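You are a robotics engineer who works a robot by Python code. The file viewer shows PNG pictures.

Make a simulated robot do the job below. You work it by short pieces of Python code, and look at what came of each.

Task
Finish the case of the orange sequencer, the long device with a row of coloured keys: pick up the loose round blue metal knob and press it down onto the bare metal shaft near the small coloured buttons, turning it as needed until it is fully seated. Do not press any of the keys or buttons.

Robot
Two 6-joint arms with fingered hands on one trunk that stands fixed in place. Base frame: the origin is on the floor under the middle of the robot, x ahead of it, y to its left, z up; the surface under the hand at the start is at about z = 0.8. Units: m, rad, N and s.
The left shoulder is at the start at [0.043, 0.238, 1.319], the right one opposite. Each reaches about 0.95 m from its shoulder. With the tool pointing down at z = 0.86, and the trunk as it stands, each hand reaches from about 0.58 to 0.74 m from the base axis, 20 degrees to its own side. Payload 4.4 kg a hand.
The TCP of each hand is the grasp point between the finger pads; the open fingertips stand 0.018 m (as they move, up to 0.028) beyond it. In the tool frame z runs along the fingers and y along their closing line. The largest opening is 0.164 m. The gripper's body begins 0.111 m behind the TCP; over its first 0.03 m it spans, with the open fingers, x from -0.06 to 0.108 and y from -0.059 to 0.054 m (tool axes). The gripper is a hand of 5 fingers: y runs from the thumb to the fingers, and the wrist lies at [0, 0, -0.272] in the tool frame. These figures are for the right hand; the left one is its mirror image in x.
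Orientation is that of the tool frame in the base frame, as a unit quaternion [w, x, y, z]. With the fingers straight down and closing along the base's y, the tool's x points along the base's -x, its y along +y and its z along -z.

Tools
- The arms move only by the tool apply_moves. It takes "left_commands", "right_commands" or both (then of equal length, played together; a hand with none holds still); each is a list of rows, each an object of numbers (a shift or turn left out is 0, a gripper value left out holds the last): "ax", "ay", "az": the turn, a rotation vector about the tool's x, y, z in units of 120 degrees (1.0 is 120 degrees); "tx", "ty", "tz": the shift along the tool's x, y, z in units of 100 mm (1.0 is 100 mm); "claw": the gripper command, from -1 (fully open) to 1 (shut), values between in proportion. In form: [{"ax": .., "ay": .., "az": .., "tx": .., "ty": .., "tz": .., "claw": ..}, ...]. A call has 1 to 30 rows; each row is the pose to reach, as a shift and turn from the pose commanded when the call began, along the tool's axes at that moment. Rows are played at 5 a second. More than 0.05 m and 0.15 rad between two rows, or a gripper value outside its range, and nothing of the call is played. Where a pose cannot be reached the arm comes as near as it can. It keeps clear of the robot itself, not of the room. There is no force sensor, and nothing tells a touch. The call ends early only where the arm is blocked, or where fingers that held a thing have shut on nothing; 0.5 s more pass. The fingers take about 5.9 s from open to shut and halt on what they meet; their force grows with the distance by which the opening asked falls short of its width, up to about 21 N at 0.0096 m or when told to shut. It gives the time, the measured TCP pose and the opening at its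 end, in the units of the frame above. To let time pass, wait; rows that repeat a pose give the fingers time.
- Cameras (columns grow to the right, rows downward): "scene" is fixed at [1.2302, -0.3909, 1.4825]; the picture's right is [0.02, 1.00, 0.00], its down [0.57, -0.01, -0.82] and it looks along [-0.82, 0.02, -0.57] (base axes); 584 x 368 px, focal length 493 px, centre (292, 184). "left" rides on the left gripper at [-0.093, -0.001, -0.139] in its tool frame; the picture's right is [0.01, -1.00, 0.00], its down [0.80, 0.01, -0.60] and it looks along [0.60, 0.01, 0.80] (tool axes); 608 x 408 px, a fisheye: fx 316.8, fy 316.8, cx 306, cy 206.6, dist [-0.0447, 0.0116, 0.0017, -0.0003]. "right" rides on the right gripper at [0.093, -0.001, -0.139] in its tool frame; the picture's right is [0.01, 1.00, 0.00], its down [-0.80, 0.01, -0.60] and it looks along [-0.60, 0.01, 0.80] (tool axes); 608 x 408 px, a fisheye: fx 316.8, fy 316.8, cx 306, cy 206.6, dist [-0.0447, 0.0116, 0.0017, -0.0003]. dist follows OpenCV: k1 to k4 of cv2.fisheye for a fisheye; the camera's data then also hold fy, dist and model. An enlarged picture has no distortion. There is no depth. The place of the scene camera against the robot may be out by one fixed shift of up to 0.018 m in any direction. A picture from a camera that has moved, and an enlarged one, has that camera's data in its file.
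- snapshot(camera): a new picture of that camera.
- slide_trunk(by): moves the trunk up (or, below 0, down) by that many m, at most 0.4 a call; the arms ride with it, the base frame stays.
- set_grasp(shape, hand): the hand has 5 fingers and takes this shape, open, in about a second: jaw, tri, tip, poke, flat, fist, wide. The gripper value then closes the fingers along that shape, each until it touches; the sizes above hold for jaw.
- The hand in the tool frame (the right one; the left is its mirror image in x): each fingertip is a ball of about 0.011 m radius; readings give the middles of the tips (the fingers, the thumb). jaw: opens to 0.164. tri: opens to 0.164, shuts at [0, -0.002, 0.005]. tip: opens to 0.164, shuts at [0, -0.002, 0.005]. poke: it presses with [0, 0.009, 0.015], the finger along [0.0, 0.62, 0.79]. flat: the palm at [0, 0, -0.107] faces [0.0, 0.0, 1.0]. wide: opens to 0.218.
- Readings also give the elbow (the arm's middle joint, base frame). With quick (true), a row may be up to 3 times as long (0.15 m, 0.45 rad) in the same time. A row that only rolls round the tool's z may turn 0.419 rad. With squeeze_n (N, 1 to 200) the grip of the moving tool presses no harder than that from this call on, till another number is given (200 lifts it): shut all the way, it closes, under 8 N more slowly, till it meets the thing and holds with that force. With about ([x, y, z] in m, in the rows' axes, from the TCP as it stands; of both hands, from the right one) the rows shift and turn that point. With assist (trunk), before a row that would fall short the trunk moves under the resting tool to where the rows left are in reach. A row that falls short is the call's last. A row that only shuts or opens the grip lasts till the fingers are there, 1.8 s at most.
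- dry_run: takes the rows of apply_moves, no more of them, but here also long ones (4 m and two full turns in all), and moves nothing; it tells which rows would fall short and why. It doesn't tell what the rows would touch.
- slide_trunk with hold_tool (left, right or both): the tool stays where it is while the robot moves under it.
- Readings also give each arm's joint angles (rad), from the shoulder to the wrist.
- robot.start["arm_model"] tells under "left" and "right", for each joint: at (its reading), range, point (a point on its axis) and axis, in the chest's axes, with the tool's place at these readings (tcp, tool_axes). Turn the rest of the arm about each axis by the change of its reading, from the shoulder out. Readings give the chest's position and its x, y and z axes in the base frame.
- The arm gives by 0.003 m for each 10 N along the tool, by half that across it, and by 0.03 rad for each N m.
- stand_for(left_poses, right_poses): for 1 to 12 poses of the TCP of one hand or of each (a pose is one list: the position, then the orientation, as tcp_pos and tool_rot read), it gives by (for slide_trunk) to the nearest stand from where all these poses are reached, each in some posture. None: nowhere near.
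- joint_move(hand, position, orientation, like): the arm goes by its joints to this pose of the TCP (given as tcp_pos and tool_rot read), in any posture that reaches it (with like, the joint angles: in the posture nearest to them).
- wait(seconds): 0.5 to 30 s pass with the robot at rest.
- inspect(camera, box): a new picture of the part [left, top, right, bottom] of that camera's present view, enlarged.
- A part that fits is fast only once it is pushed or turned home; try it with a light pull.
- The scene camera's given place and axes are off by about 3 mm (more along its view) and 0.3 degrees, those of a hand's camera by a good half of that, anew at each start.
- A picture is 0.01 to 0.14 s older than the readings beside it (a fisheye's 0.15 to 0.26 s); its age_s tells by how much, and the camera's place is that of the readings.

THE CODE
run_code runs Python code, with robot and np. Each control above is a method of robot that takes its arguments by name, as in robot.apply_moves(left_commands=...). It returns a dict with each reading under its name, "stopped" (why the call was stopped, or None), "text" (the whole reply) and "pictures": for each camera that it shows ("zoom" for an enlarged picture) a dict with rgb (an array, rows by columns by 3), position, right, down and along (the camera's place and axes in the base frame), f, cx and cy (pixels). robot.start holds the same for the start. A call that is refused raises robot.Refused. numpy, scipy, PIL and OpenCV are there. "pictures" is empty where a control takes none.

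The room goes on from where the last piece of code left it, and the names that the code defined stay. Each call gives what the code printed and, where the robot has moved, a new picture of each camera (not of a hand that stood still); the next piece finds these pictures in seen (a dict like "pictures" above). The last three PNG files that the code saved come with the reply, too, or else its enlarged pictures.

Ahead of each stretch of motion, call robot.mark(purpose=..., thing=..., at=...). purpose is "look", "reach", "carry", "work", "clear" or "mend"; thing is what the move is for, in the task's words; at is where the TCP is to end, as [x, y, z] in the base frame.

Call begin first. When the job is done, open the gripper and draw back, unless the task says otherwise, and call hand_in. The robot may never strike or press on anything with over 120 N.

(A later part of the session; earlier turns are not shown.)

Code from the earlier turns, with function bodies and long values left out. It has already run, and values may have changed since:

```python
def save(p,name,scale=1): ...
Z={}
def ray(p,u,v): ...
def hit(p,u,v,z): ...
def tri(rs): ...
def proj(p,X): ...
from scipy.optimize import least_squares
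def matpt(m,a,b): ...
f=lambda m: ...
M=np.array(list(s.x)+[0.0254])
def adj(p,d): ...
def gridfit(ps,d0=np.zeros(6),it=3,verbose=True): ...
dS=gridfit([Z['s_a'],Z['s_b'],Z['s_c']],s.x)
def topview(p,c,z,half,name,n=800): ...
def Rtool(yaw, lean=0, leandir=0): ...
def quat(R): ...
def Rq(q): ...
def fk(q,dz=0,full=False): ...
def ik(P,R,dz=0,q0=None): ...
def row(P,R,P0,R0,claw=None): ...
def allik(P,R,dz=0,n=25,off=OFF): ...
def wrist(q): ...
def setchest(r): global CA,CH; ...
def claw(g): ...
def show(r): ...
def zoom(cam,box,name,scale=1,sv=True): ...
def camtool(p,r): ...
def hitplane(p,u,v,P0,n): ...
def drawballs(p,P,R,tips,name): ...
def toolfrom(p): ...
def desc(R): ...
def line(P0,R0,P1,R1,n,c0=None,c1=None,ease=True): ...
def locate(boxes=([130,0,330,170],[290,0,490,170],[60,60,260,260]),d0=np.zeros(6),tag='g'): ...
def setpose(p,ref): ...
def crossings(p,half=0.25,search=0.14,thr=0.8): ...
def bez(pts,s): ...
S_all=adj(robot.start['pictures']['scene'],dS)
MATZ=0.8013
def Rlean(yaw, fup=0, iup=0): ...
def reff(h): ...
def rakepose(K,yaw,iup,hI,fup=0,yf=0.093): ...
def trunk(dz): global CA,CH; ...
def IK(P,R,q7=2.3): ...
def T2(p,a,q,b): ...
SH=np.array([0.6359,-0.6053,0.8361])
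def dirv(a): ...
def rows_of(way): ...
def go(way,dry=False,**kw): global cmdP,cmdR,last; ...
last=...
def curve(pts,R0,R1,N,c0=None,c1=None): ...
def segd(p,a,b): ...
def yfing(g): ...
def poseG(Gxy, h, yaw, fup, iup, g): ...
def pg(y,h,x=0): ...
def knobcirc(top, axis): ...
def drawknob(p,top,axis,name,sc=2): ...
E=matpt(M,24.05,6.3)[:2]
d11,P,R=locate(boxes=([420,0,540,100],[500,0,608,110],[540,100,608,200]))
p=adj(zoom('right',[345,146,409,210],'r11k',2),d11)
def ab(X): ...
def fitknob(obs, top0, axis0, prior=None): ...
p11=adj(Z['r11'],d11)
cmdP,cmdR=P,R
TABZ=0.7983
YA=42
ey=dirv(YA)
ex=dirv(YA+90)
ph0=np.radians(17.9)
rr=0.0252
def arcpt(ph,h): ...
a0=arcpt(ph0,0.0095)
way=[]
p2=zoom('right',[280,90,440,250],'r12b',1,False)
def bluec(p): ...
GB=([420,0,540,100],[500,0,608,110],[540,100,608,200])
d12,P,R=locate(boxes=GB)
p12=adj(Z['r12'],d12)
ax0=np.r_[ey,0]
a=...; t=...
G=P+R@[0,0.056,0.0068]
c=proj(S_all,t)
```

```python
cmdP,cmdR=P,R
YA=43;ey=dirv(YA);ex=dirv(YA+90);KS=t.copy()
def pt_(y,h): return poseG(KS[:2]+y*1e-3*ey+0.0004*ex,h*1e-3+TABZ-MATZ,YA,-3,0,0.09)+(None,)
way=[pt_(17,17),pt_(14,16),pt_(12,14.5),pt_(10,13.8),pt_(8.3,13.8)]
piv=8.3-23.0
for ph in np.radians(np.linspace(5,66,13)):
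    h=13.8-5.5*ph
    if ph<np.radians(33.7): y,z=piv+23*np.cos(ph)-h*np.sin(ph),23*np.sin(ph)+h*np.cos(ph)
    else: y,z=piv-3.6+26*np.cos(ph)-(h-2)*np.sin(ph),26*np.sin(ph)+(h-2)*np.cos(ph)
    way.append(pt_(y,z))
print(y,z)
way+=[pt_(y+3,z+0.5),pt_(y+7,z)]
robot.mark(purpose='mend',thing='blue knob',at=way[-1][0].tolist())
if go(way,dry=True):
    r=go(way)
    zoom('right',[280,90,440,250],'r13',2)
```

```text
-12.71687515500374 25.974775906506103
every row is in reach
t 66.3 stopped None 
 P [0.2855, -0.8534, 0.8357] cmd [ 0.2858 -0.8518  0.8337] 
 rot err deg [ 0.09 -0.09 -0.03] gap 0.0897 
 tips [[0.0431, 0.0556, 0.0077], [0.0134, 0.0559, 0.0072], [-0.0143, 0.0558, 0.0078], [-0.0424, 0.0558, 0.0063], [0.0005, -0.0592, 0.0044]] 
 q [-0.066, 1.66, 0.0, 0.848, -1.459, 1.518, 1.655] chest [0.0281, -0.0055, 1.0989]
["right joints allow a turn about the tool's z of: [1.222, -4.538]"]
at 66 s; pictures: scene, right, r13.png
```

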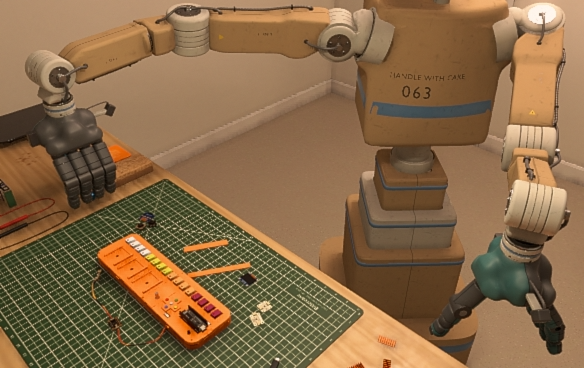

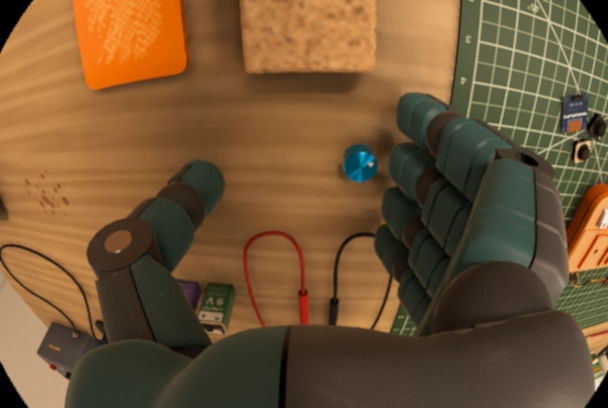

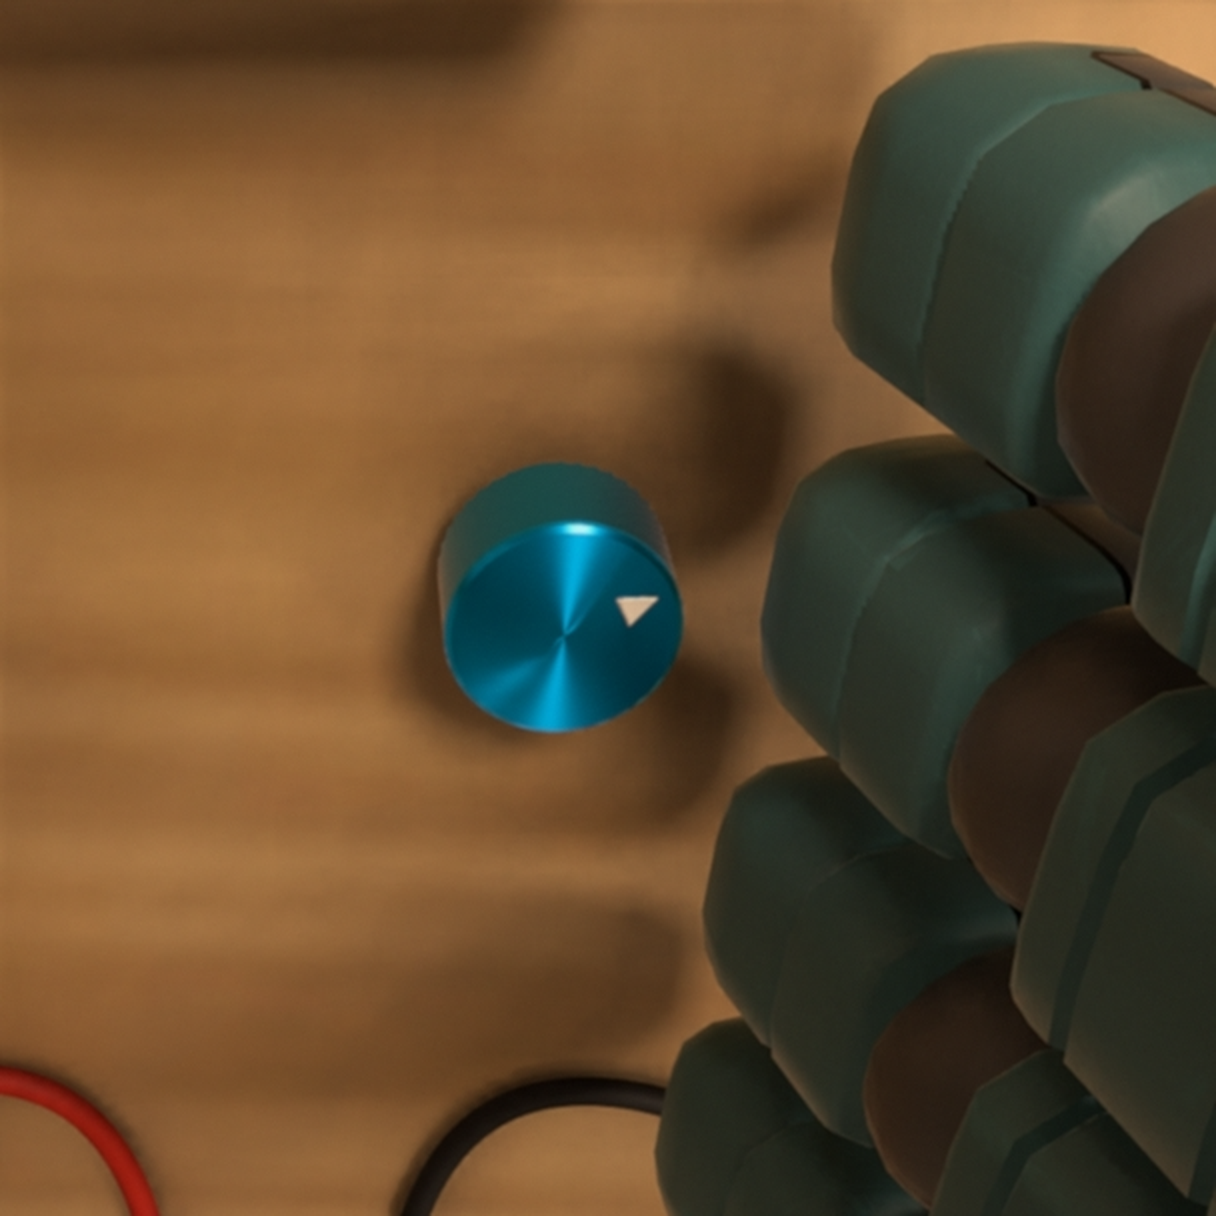

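```python
GB=([450,0,560,100],[500,0,608,110],[540,100,608,200])
d13,P,R=locate(boxes=GB);p13=adj(Z['r13'],d13)
t,a=fitknob([(p13,'top',(564,635)),(p13,0,[(575,522),(683,622),(553,732),(444,632)]),(p13,1,[(558,462),(438,572),(640,498),(470,493)])],[0.315,-0.826,0.8143],[0,0,1])
K13=hit(p13,282,317.5,0.8143);pt=hit(p13,658/2,598/2,0.8143)-K13;PA=np.degrees(np.arctan2(pt[1],pt[0]))%360;print(K13,ab(K13),PA)
drawknob(p13,K13,[0,0,1],'a.png')
full=adj(robot.snapshot(camera='right')['pictures']['right'],d13)
print('block',ab(hit(full,372,71,0.8233)),ab(hit(full,246,71,0.8233)),'lead',ab(hit(full,360,234,0.80)),ab(hit(full,273,232,0.80)))
setchest(last);qn=np.array(last['right_joint angles']);OFF=P-fk(qn)[0];ROFF=R@fk(qn)[1].T;print(OFF)
for P_,y,l in (((K13[0],K13[1],0.818),150,1.5),((0.42,-0.79,0.83),230,1.5),((0.50,-0.74,0.865),290,1.5),((0.636,-0.605,0.865),307,1.5),((0.636,-0.605,0.84),307,1.5),((0.636,-0.605,0.84),307,0)):
    print(P_,IK(P_,Rlean(y,l),2.4-np.radians(y)))
```

```text
n [29, 66, 13] rms 0.251 d mm/mrad [-0.11 -0.3  -1.79 -0.97 -0.48  1.27]
tool [ 0.2851 -0.8525  0.8335] yaw 43.03 fingers-up -3.00 index-up -0.09 | nominal [ 0.2851 -0.8522  0.8352]
top [ 0.3061 -0.8293  0.8127] axis [-0.0111  0.0319  0.9994] tilt 1.9 toward 109 rms 0.55
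[ 0.3054 -0.8288  0.8143] [25.6235  6.1444] 70.75950215734794
block [25.5801  3.8114] [27.9447  3.7956] lead [25.4015  8.6288] [27.9126  8.6095]
[ 0.0053 -0.0054 -0.0103]
(np.float64(0.30539475640353503), np.float64(-0.8288300832142973), 0.818) (array([ 0.  ,  1.61,  0.  ,  0.88, -1.49,  1.55, -0.17]), np.float64(0.0))
(0.42, -0.79, 0.83) (array([ 0.56,  1.36,  0.  ,  0.8 , -2.04,  1.77, -1.48]), np.float64(0.0))
(0.5, -0.74, 0.865) (array([ 0.84,  1.23,  0.  ,  0.76, -2.27,  1.87, -2.46]), np.float64(0.0))
(0.636, -0.605, 0.865) (array([ 1.18,  0.91,  0.  ,  0.61, -2.61,  1.87, -2.62]), np.float64(0.0))
(0.636, -0.605, 0.84) (array([ 1.13,  0.9 ,  0.  ,  0.62, -2.59,  1.84, -2.61]), np.float64(0.0))
(0.636, -0.605, 0.84) (array([ 1.18,  0.89,  0.  ,  0.52, -2.62,  1.82, -2.65]), np.float64(0.0))
at 66 s; pictures: a.png
```

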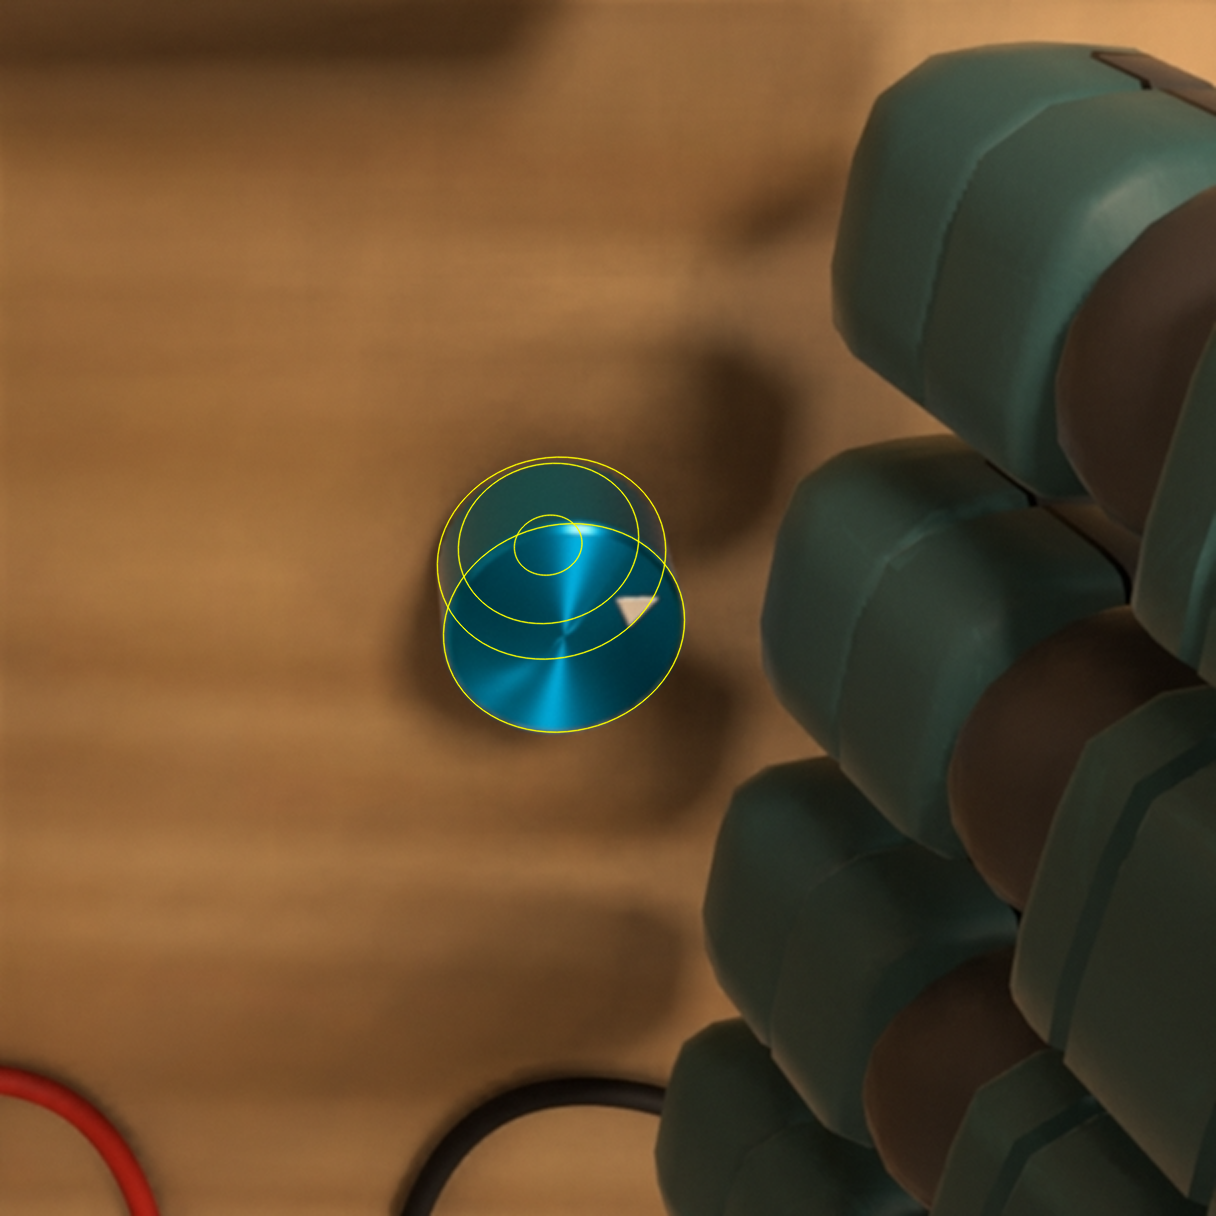

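```python
cmdP,cmdR=P,R
YP=146;FUP=0.7
GR=Rlean(YP,FUP,0)
HP=np.r_[K13[:2]-0.0025*dirv(YP),0.833]
N=19;way=[]
for k in range(1,N+1):
    u=k/N;s=u-0.6*np.sin(2*np.pi*u)/(2*np.pi)
    Pw=bez([cmdP,cmdP+[0,0,0.022],HP+[0,0,0.035],HP+[0,0,0.025],HP],s);w=np.clip((k-2)/14,0,1)
    way.append((Pw,Rlean(43+(YP-43)*w,-3+(FUP+3)*w,0),claw(0.09-0.06*np.clip((k-1)/14,0,1))))
print([round(w[0][2],3) for w in way])
robot.mark(purpose='reach',thing='blue knob',at=[HP[0],HP[1],0.818])
if go(way,dry=True):
    r=go(way)
    c=proj(S_all,K13);zoom('scene',[c[0]-32,c[1]-22,c[0]+32,c[1]+18],'s14',2)
    zoom('right',[257,117,357,217],'r14',2)
```

```text
[np.float64(0.835), np.float64(0.837), np.float64(0.84), np.float64(0.843), np.float64(0.846), np.float64(0.85), np.float64(0.853), np.float64(0.856), np.float64(0.858), np.float64(0.858), np.float64(0.857), np.float64(0.854), np.float64(0.851), np.float64(0.847), np.float64(0.843), np.float64(0.84), np.float64(0.837), np.float64(0.835), np.float64(0.833)]
every row is in reach
t 70.4 stopped None 
 P [0.3075, -0.8313, 0.8347] cmd [ 0.3075 -0.8302  0.833 ] 
 rot err deg [ 0.21 -0.    0.1 ] gap 0.0296 
 tips [[0.0431, 0.0261, 0.0061], [0.0147, 0.0258, 0.0063], [-0.0137, 0.0255, 0.0065], [-0.043, 0.0259, 0.0059], [0.0, -0.0279, 0.0028]] 
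 q [-0.012, 1.641, 0.0, 0.876, -1.454, 1.55, -0.105] chest [0.0281, -0.0053, 1.0989]
["right joints allow a turn about the tool's z of: [2.967, -2.793]"]
at 70 s; pictures: scene, right, s14.png, r14.png
```

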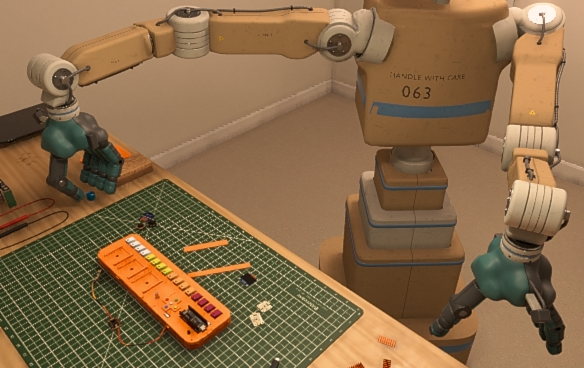

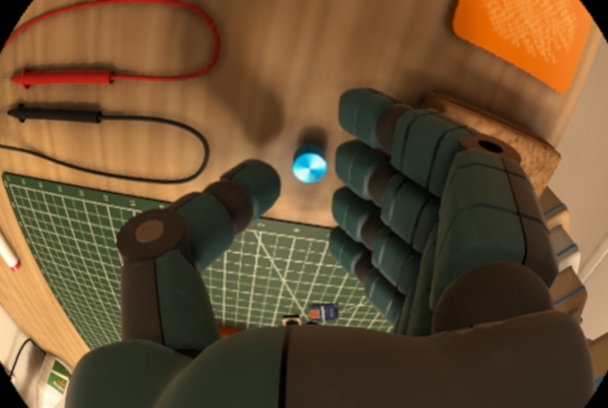

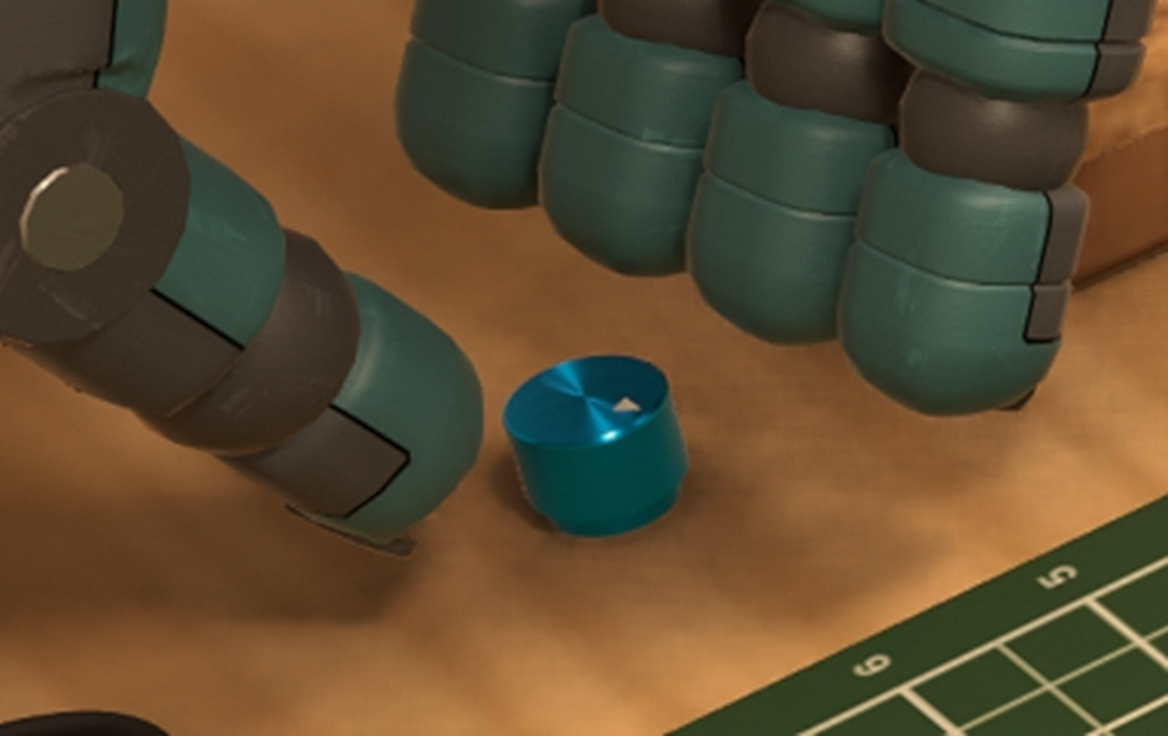

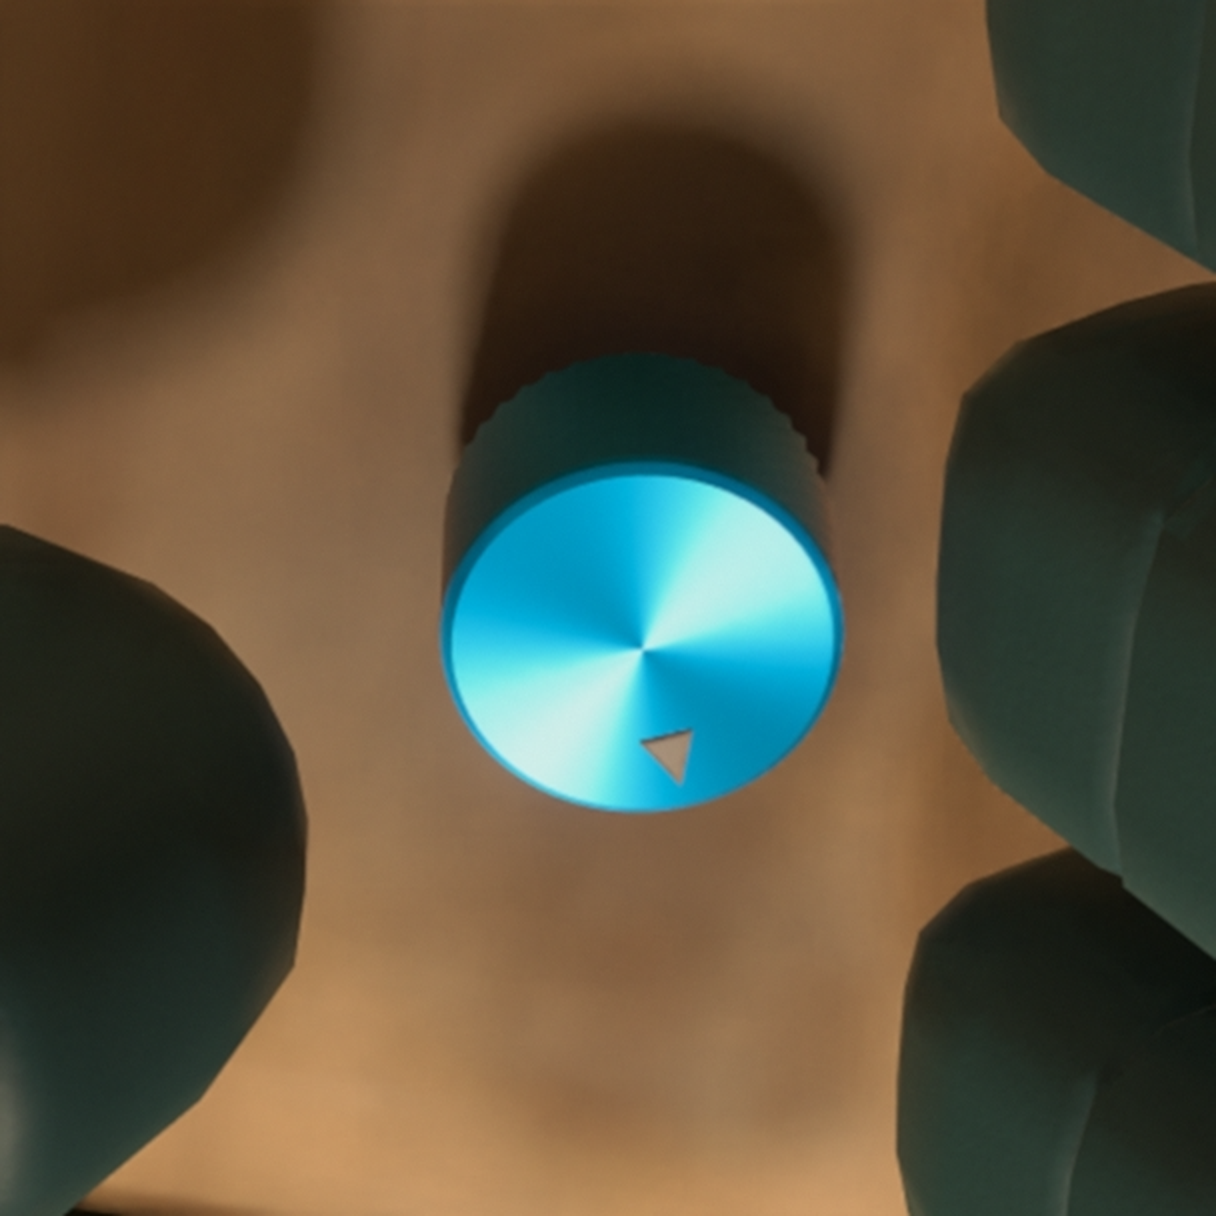

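```python
GB=([210,225,340,330],[20,175,130,260],[50,250,130,340])
d14,P,R=locate(boxes=GB);p14=adj(Z['r14'],d14);s14=adj(Z['s14'],dS)
K14,e=tri([ray(p14,644/2,650/2),ray(s14,586/2,397/2),ray(p13,282,317.5)]);print(K14,np.round(e,5))
pt=hit(p14,682/2,787/2,K14[2])-hit(p14,322,325,K14[2]);print('pointer',np.degrees(np.arctan2(pt[1],pt[0])))
print('knob in tool',R.T@(K14-P))
X=hitplane(s14,408/2,556/2,P-0.0075*R[:,0],R[:,0]);print('thumb nail',R.T@(X-P))
X=hitplane(s14,1015/2,409/2,P-0.0495*R[:,0],R[:,0]);print('little nail',R.T@(X-P))
drawballs(s14,P,R,last['right_fingertips'],'a.png');drawknob(s14,K14,[0,0,1],'b.png');drawknob(p14,K14,[0,0,1],'c.png')
```

```text
n [53, 111, 127] rms 0.196 d mm/mrad [ 1.43  1.02 -0.31  1.36 -0.13  1.7 ]
tool [ 0.3085 -0.8298  0.8343] yaw 146.16 fingers-up 0.86 index-up -0.26 | nominal [ 0.3072 -0.8311  0.8345]
[ 0.3054 -0.8288  0.8143] [0.0001 0.0001 0.0001]
pointer 70.91177159529973
knob in tool [0.001  0.0028 0.0201]
thumb nail [-0.0075 -0.0307  0.0202]
little nail [-0.0495  0.0287  0.0186]
at 70 s; pictures: a.png, b.png, c.png
```

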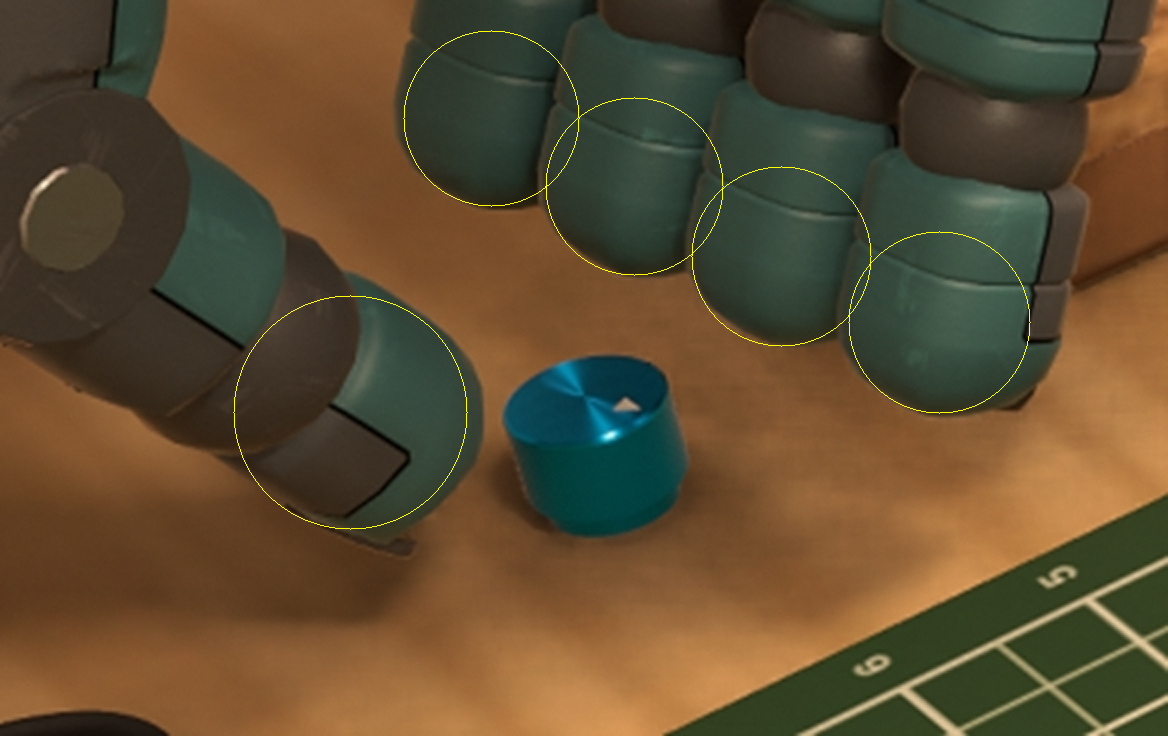

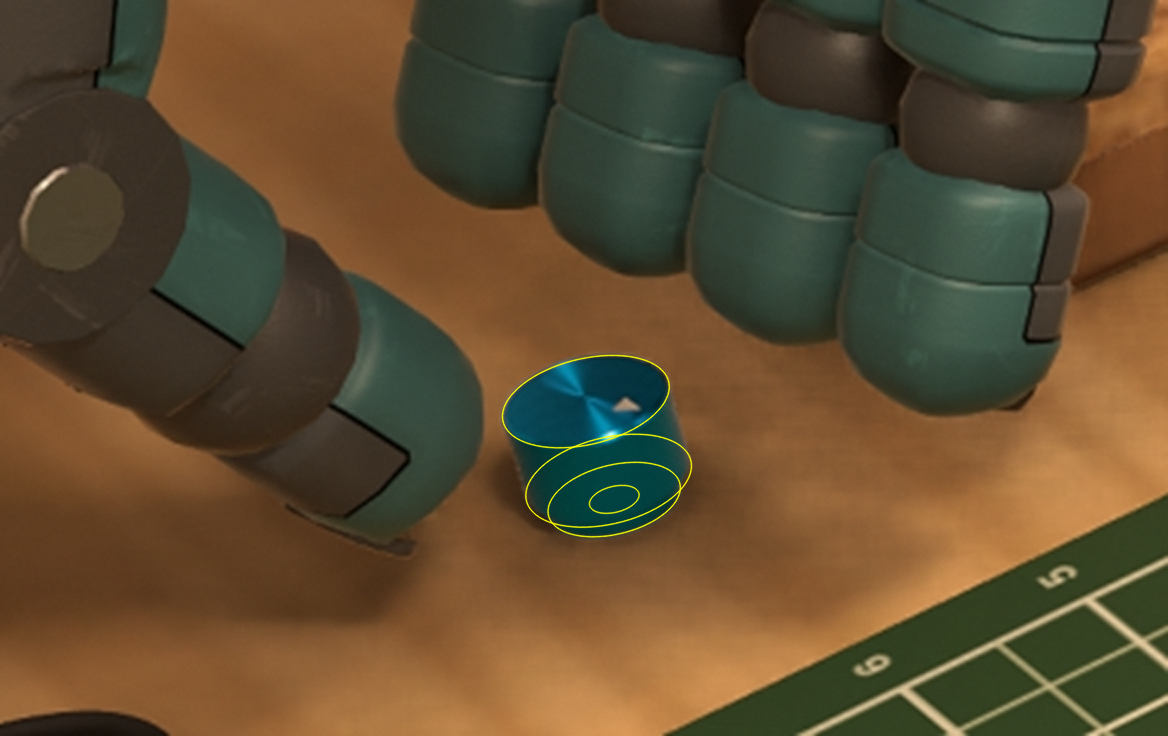

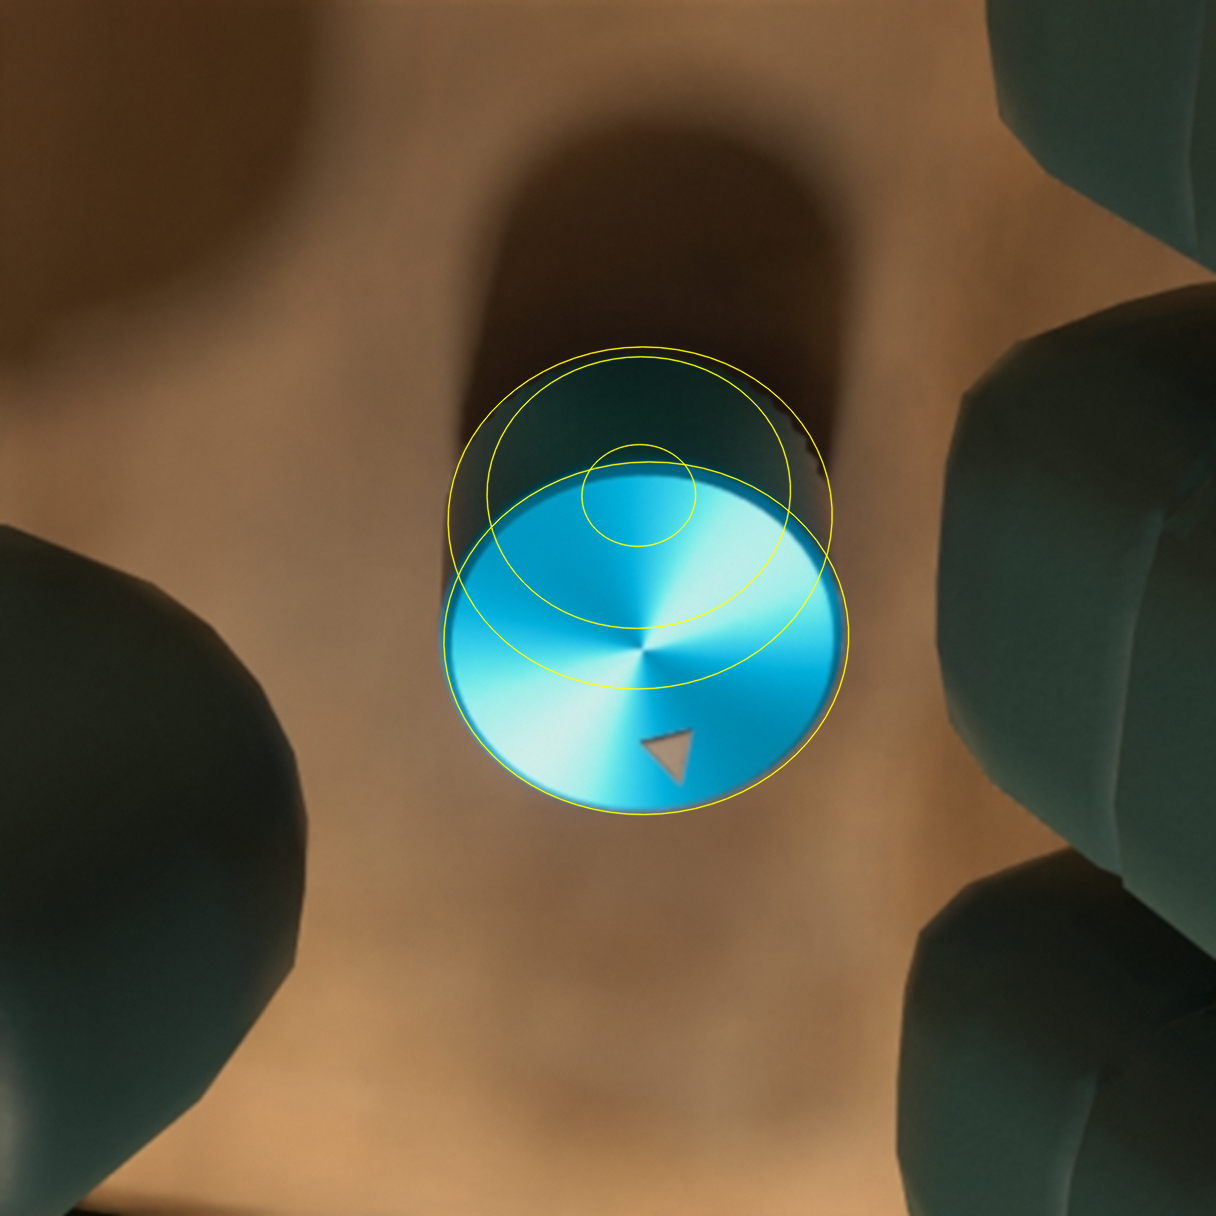

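```python
cmdP,cmdR=P,R
GP=np.r_[K14[:2]-(GR@[-0.0002,0.0031,0.003])[:2],0.8176]
robot.mark(purpose='reach',thing='blue knob',at=GP.tolist())
go(line(cmdP,cmdR,GP,GR,7,claw(0.03),claw(0.024)))
d15,P,R=locate(boxes=GB);print('knob in tool',R.T@(K14-P))
c=proj(S_all,K14);s15=adj(zoom('scene',[c[0]-32,c[1]-22,c[0]+32,c[1]+18],'s15',2),dS)
p15=adj(zoom('right',[257,127,357,227],'r15',2),d15)
```

```text
t 72.2 stopped None 
 P [0.3074, -0.8317, 0.8203] cmd [ 0.3079 -0.8307  0.8176] 
 rot err deg [-0.26  0.14  0.05] gap 0.0262 
 tips [[0.0429, 0.0235, 0.0061], [0.0143, 0.0241, 0.0066], [-0.0141, 0.0242, 0.0065], [-0.0426, 0.0238, 0.0054], [-0.0001, -0.0256, 0.0019]] 
 q [-0.014, 1.614, 0.0, 0.883, -1.48, 1.529, -0.101] chest [0.028, -0.0048, 1.099]
["right joints allow a turn about the tool's z of: [2.967, -2.793]"]
n [43, 95, 129] rms 0.205 d mm/mrad [ 1.25  0.8  -0.43  2.42  0.99  0.6 ]
tool [ 0.308  -0.831   0.8185] yaw 146.13 fingers-up 0.70 index-up 0.13 | nominal [ 0.3069 -0.8322  0.8188]
knob in tool [-0.0005  0.0033  0.0042]
at 72 s; pictures: scene, right, s15.png, r15.png
```

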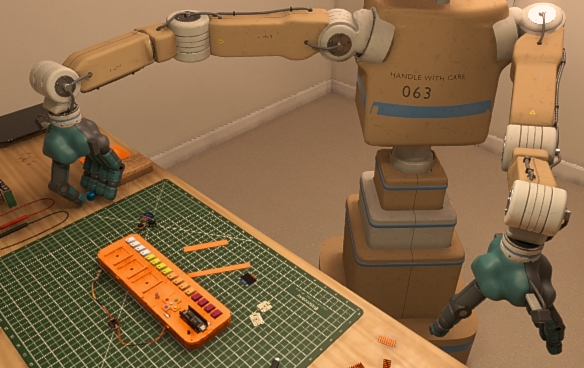

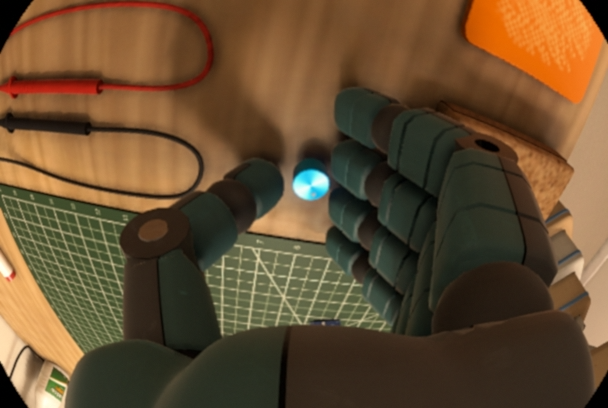

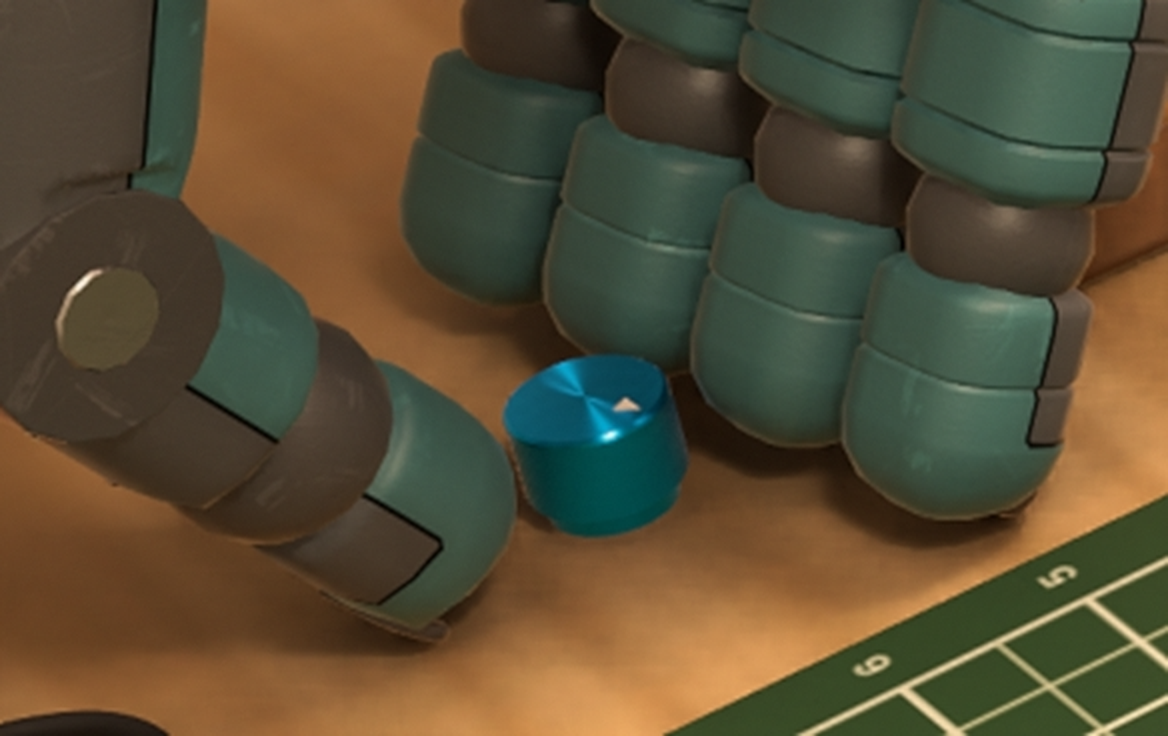

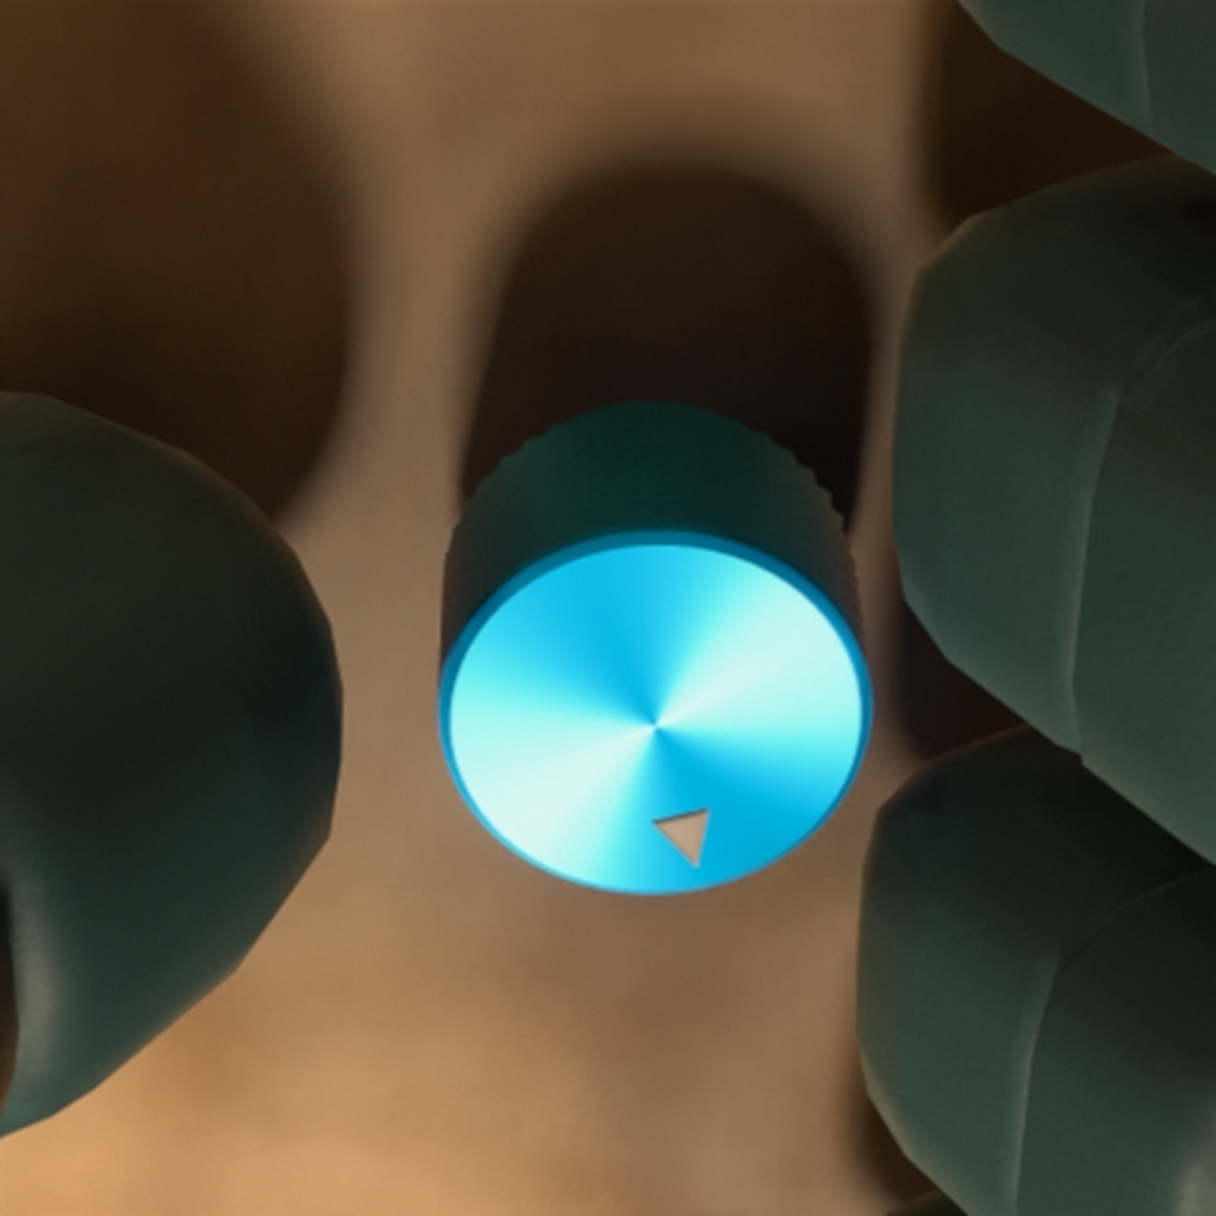

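```python
P14,R14=toolfrom(p14)
for n,x,a,b in [('thumb panel',-0.0155,(408,458),(441,546)),('little panel',-0.0555,(1028,340),(1032,444)),('thumb nail',-0.0075,(408,556),(440,641)),('thumb hinge',-0.018,(72,218),(108,318))]:
    print(n,R14.T@(hitplane(s14,a[0]/2,a[1]/2,P14+x*R14[:,0],R14[:,0])-P14),R.T@(hitplane(s15,b[0]/2,b[1]/2,P+x*R[:,0],R[:,0])-P),hitplane(s15,b[0]/2,b[1]/2,P+x*R[:,0],R[:,0]))
```

```text
thumb panel [-0.0155 -0.0311  0.0017] [-0.0155 -0.0293  0.0007] [ 0.3409 -0.8345  0.8174]
little panel [-0.0555  0.0291  0.0059] [-0.0555  0.0273  0.0048] [ 0.3162 -0.7697  0.8139]
thumb nail [-0.0075 -0.0307  0.0202] [-0.0075 -0.0288  0.0192] [ 0.3358 -0.8408  0.7989]
thumb hinge [-0.018  -0.0624 -0.0538] [-0.018  -0.0614 -0.0545] [ 0.3696 -0.8506  0.8722]
at 72 s; pictures: none, as the robot has not moved
```

```python
GP2=cmdP+[0,0,-0.0009]
robot.mark(purpose='reach',thing='blue knob',at=GP2.tolist())
go([(GP2,cmdR,None),(GP2,cmdR,1.0)],squeeze_n=3)
d16,P,R=locate(boxes=GB);print('knob in tool',R.T@(K14-P))
s16=adj(zoom('scene',[c[0]-32,c[1]-22,c[0]+32,c[1]+18],'s16',2),dS)
p16=adj(zoom('right',[257,127,357,227],'r16',2),d16)
```

```text
t 74.5 stopped None 
 P [0.3077, -0.8323, 0.8202] cmd [ 0.3079 -0.8307  0.8167] 
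 rot err deg [-0.25 -0.12  0.21] gap 0.0119 
 tips [[0.0428, 0.0138, 0.0071], [0.0139, 0.0147, 0.007], [-0.0139, 0.0138, 0.0067], [-0.0437, 0.0136, 0.0065], [0.0008, -0.0232, 0.0027]] 
 q [-0.019, 1.616, 0.0, 0.885, -1.473, 1.52, -0.101] chest [0.0277, -0.0047, 1.0989]
["right joints allow a turn about the tool's z of: [2.967, -2.793]"]
n [40, 98, 130] rms 0.201 d mm/mrad [ 0.83  0.8  -1.19 -0.6  -1.07  0.74]
tool [ 0.3079 -0.8305  0.8182] yaw 146.19 fingers-up 0.39 index-up 0.10 | nominal [ 0.307  -0.8312  0.8193]
knob in tool [-0.      0.003   0.0039]
at 75 s; pictures: scene, right, s16.png, r16.png
```

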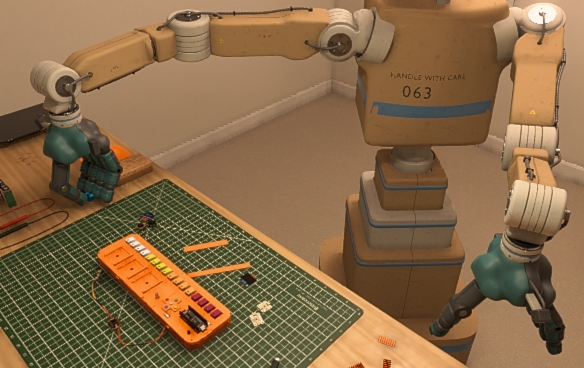

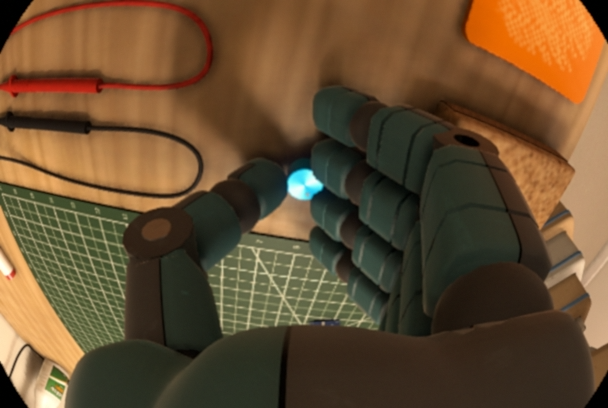

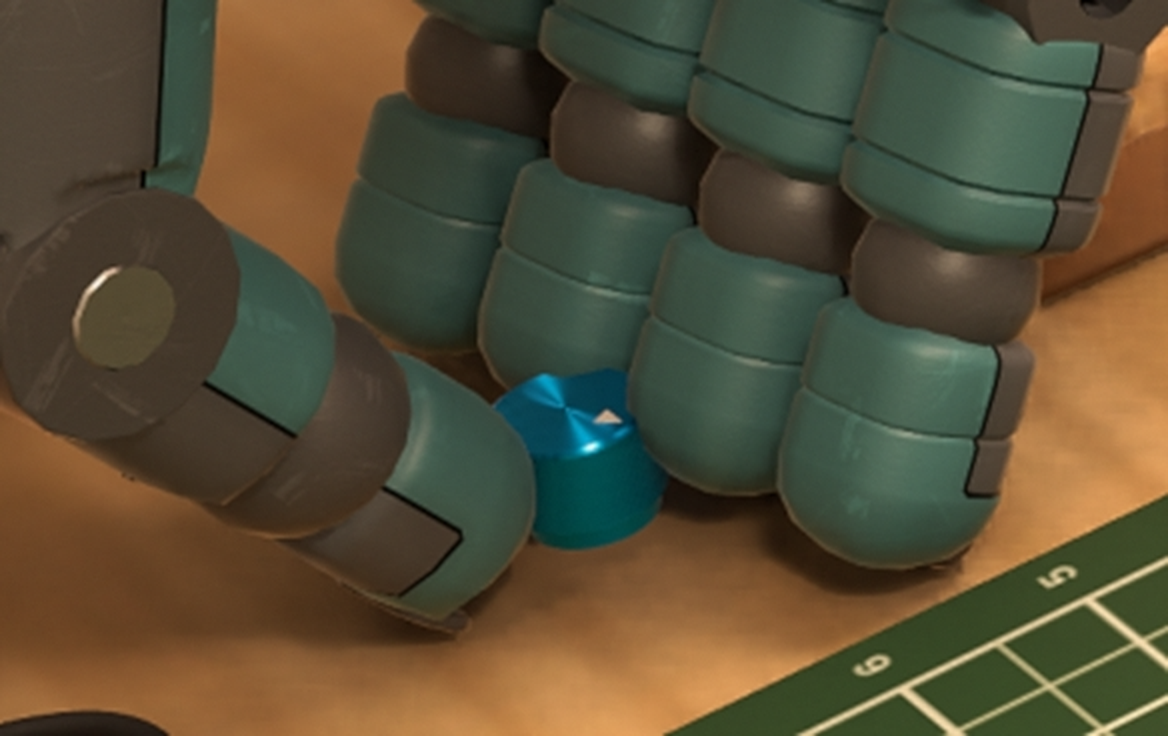

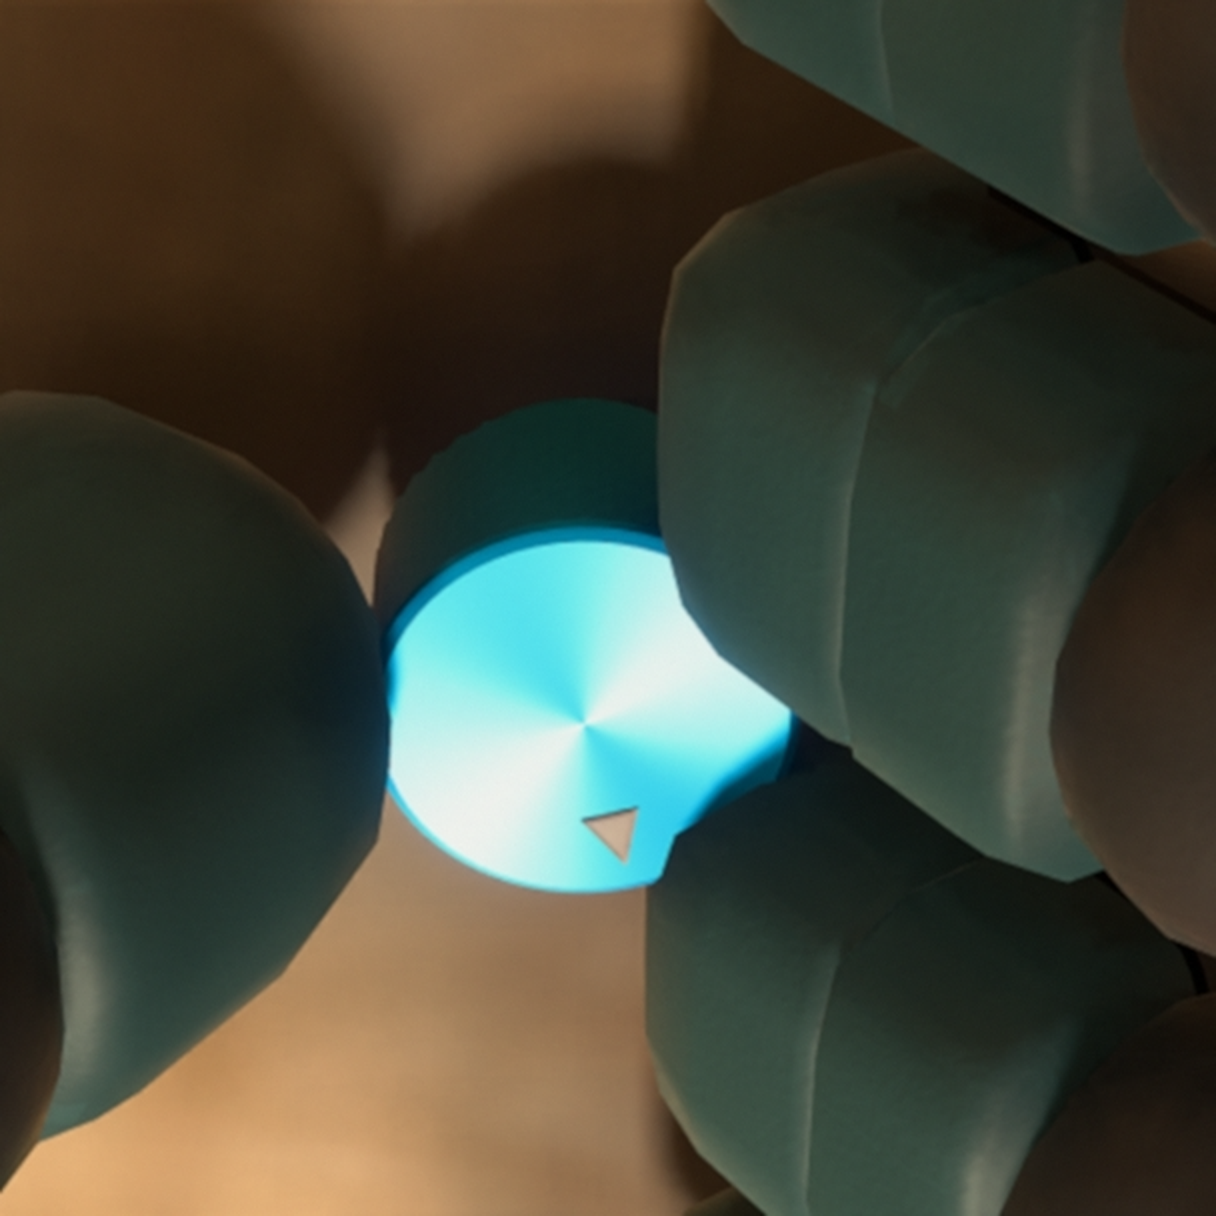

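```python
KG,e=T2(p16,(585,724),s16,(566,409));print(KG,e,R.T@(KG-P))
cmdR=R
W1=np.array([0.335,-0.825,0.829])
robot.mark(purpose='carry',thing='blue knob',at=[SH[0],SH[1],0.86])
go(curve([cmdP,cmdP+[0,0,0.012],cmdP+[0.004,0,0.0125],W1],cmdR,Rlean(152,0.5,0),9))
p17=zoom('right',[257,127,357,227],'r17',2)
c=proj(S_all,W1-[0,0,0.004]);s17=adj(zoom('scene',[c[0]-32,c[1]-22,c[0]+32,c[1]+18],'s17',2),dS)
```

```text
[ 0.308  -0.8304  0.8143] 0.09 [-0.0001 -0.0001  0.0038]
t 76.7 stopped None 
 P [0.3344, -0.8255, 0.83] cmd [ 0.335 -0.825  0.829] 
 rot err deg [ 0.2  -0.05 -0.15] gap 0.0109 
 tips [[0.0428, 0.0138, 0.0071], [0.0139, 0.0147, 0.007], [-0.0139, 0.0138, 0.0067], [-0.0437, 0.0136, 0.0065], [0.0008, -0.0232, 0.0027]] 
 q [0.169, 1.555, 0.0, 0.846, -1.634, 1.621, -0.185] chest [0.028, -0.0064, 1.0999]
["right joints allow a turn about the tool's z of: [3.142, -2.793]"]
at 77 s; pictures: scene, right, r17.png, s17.png
```

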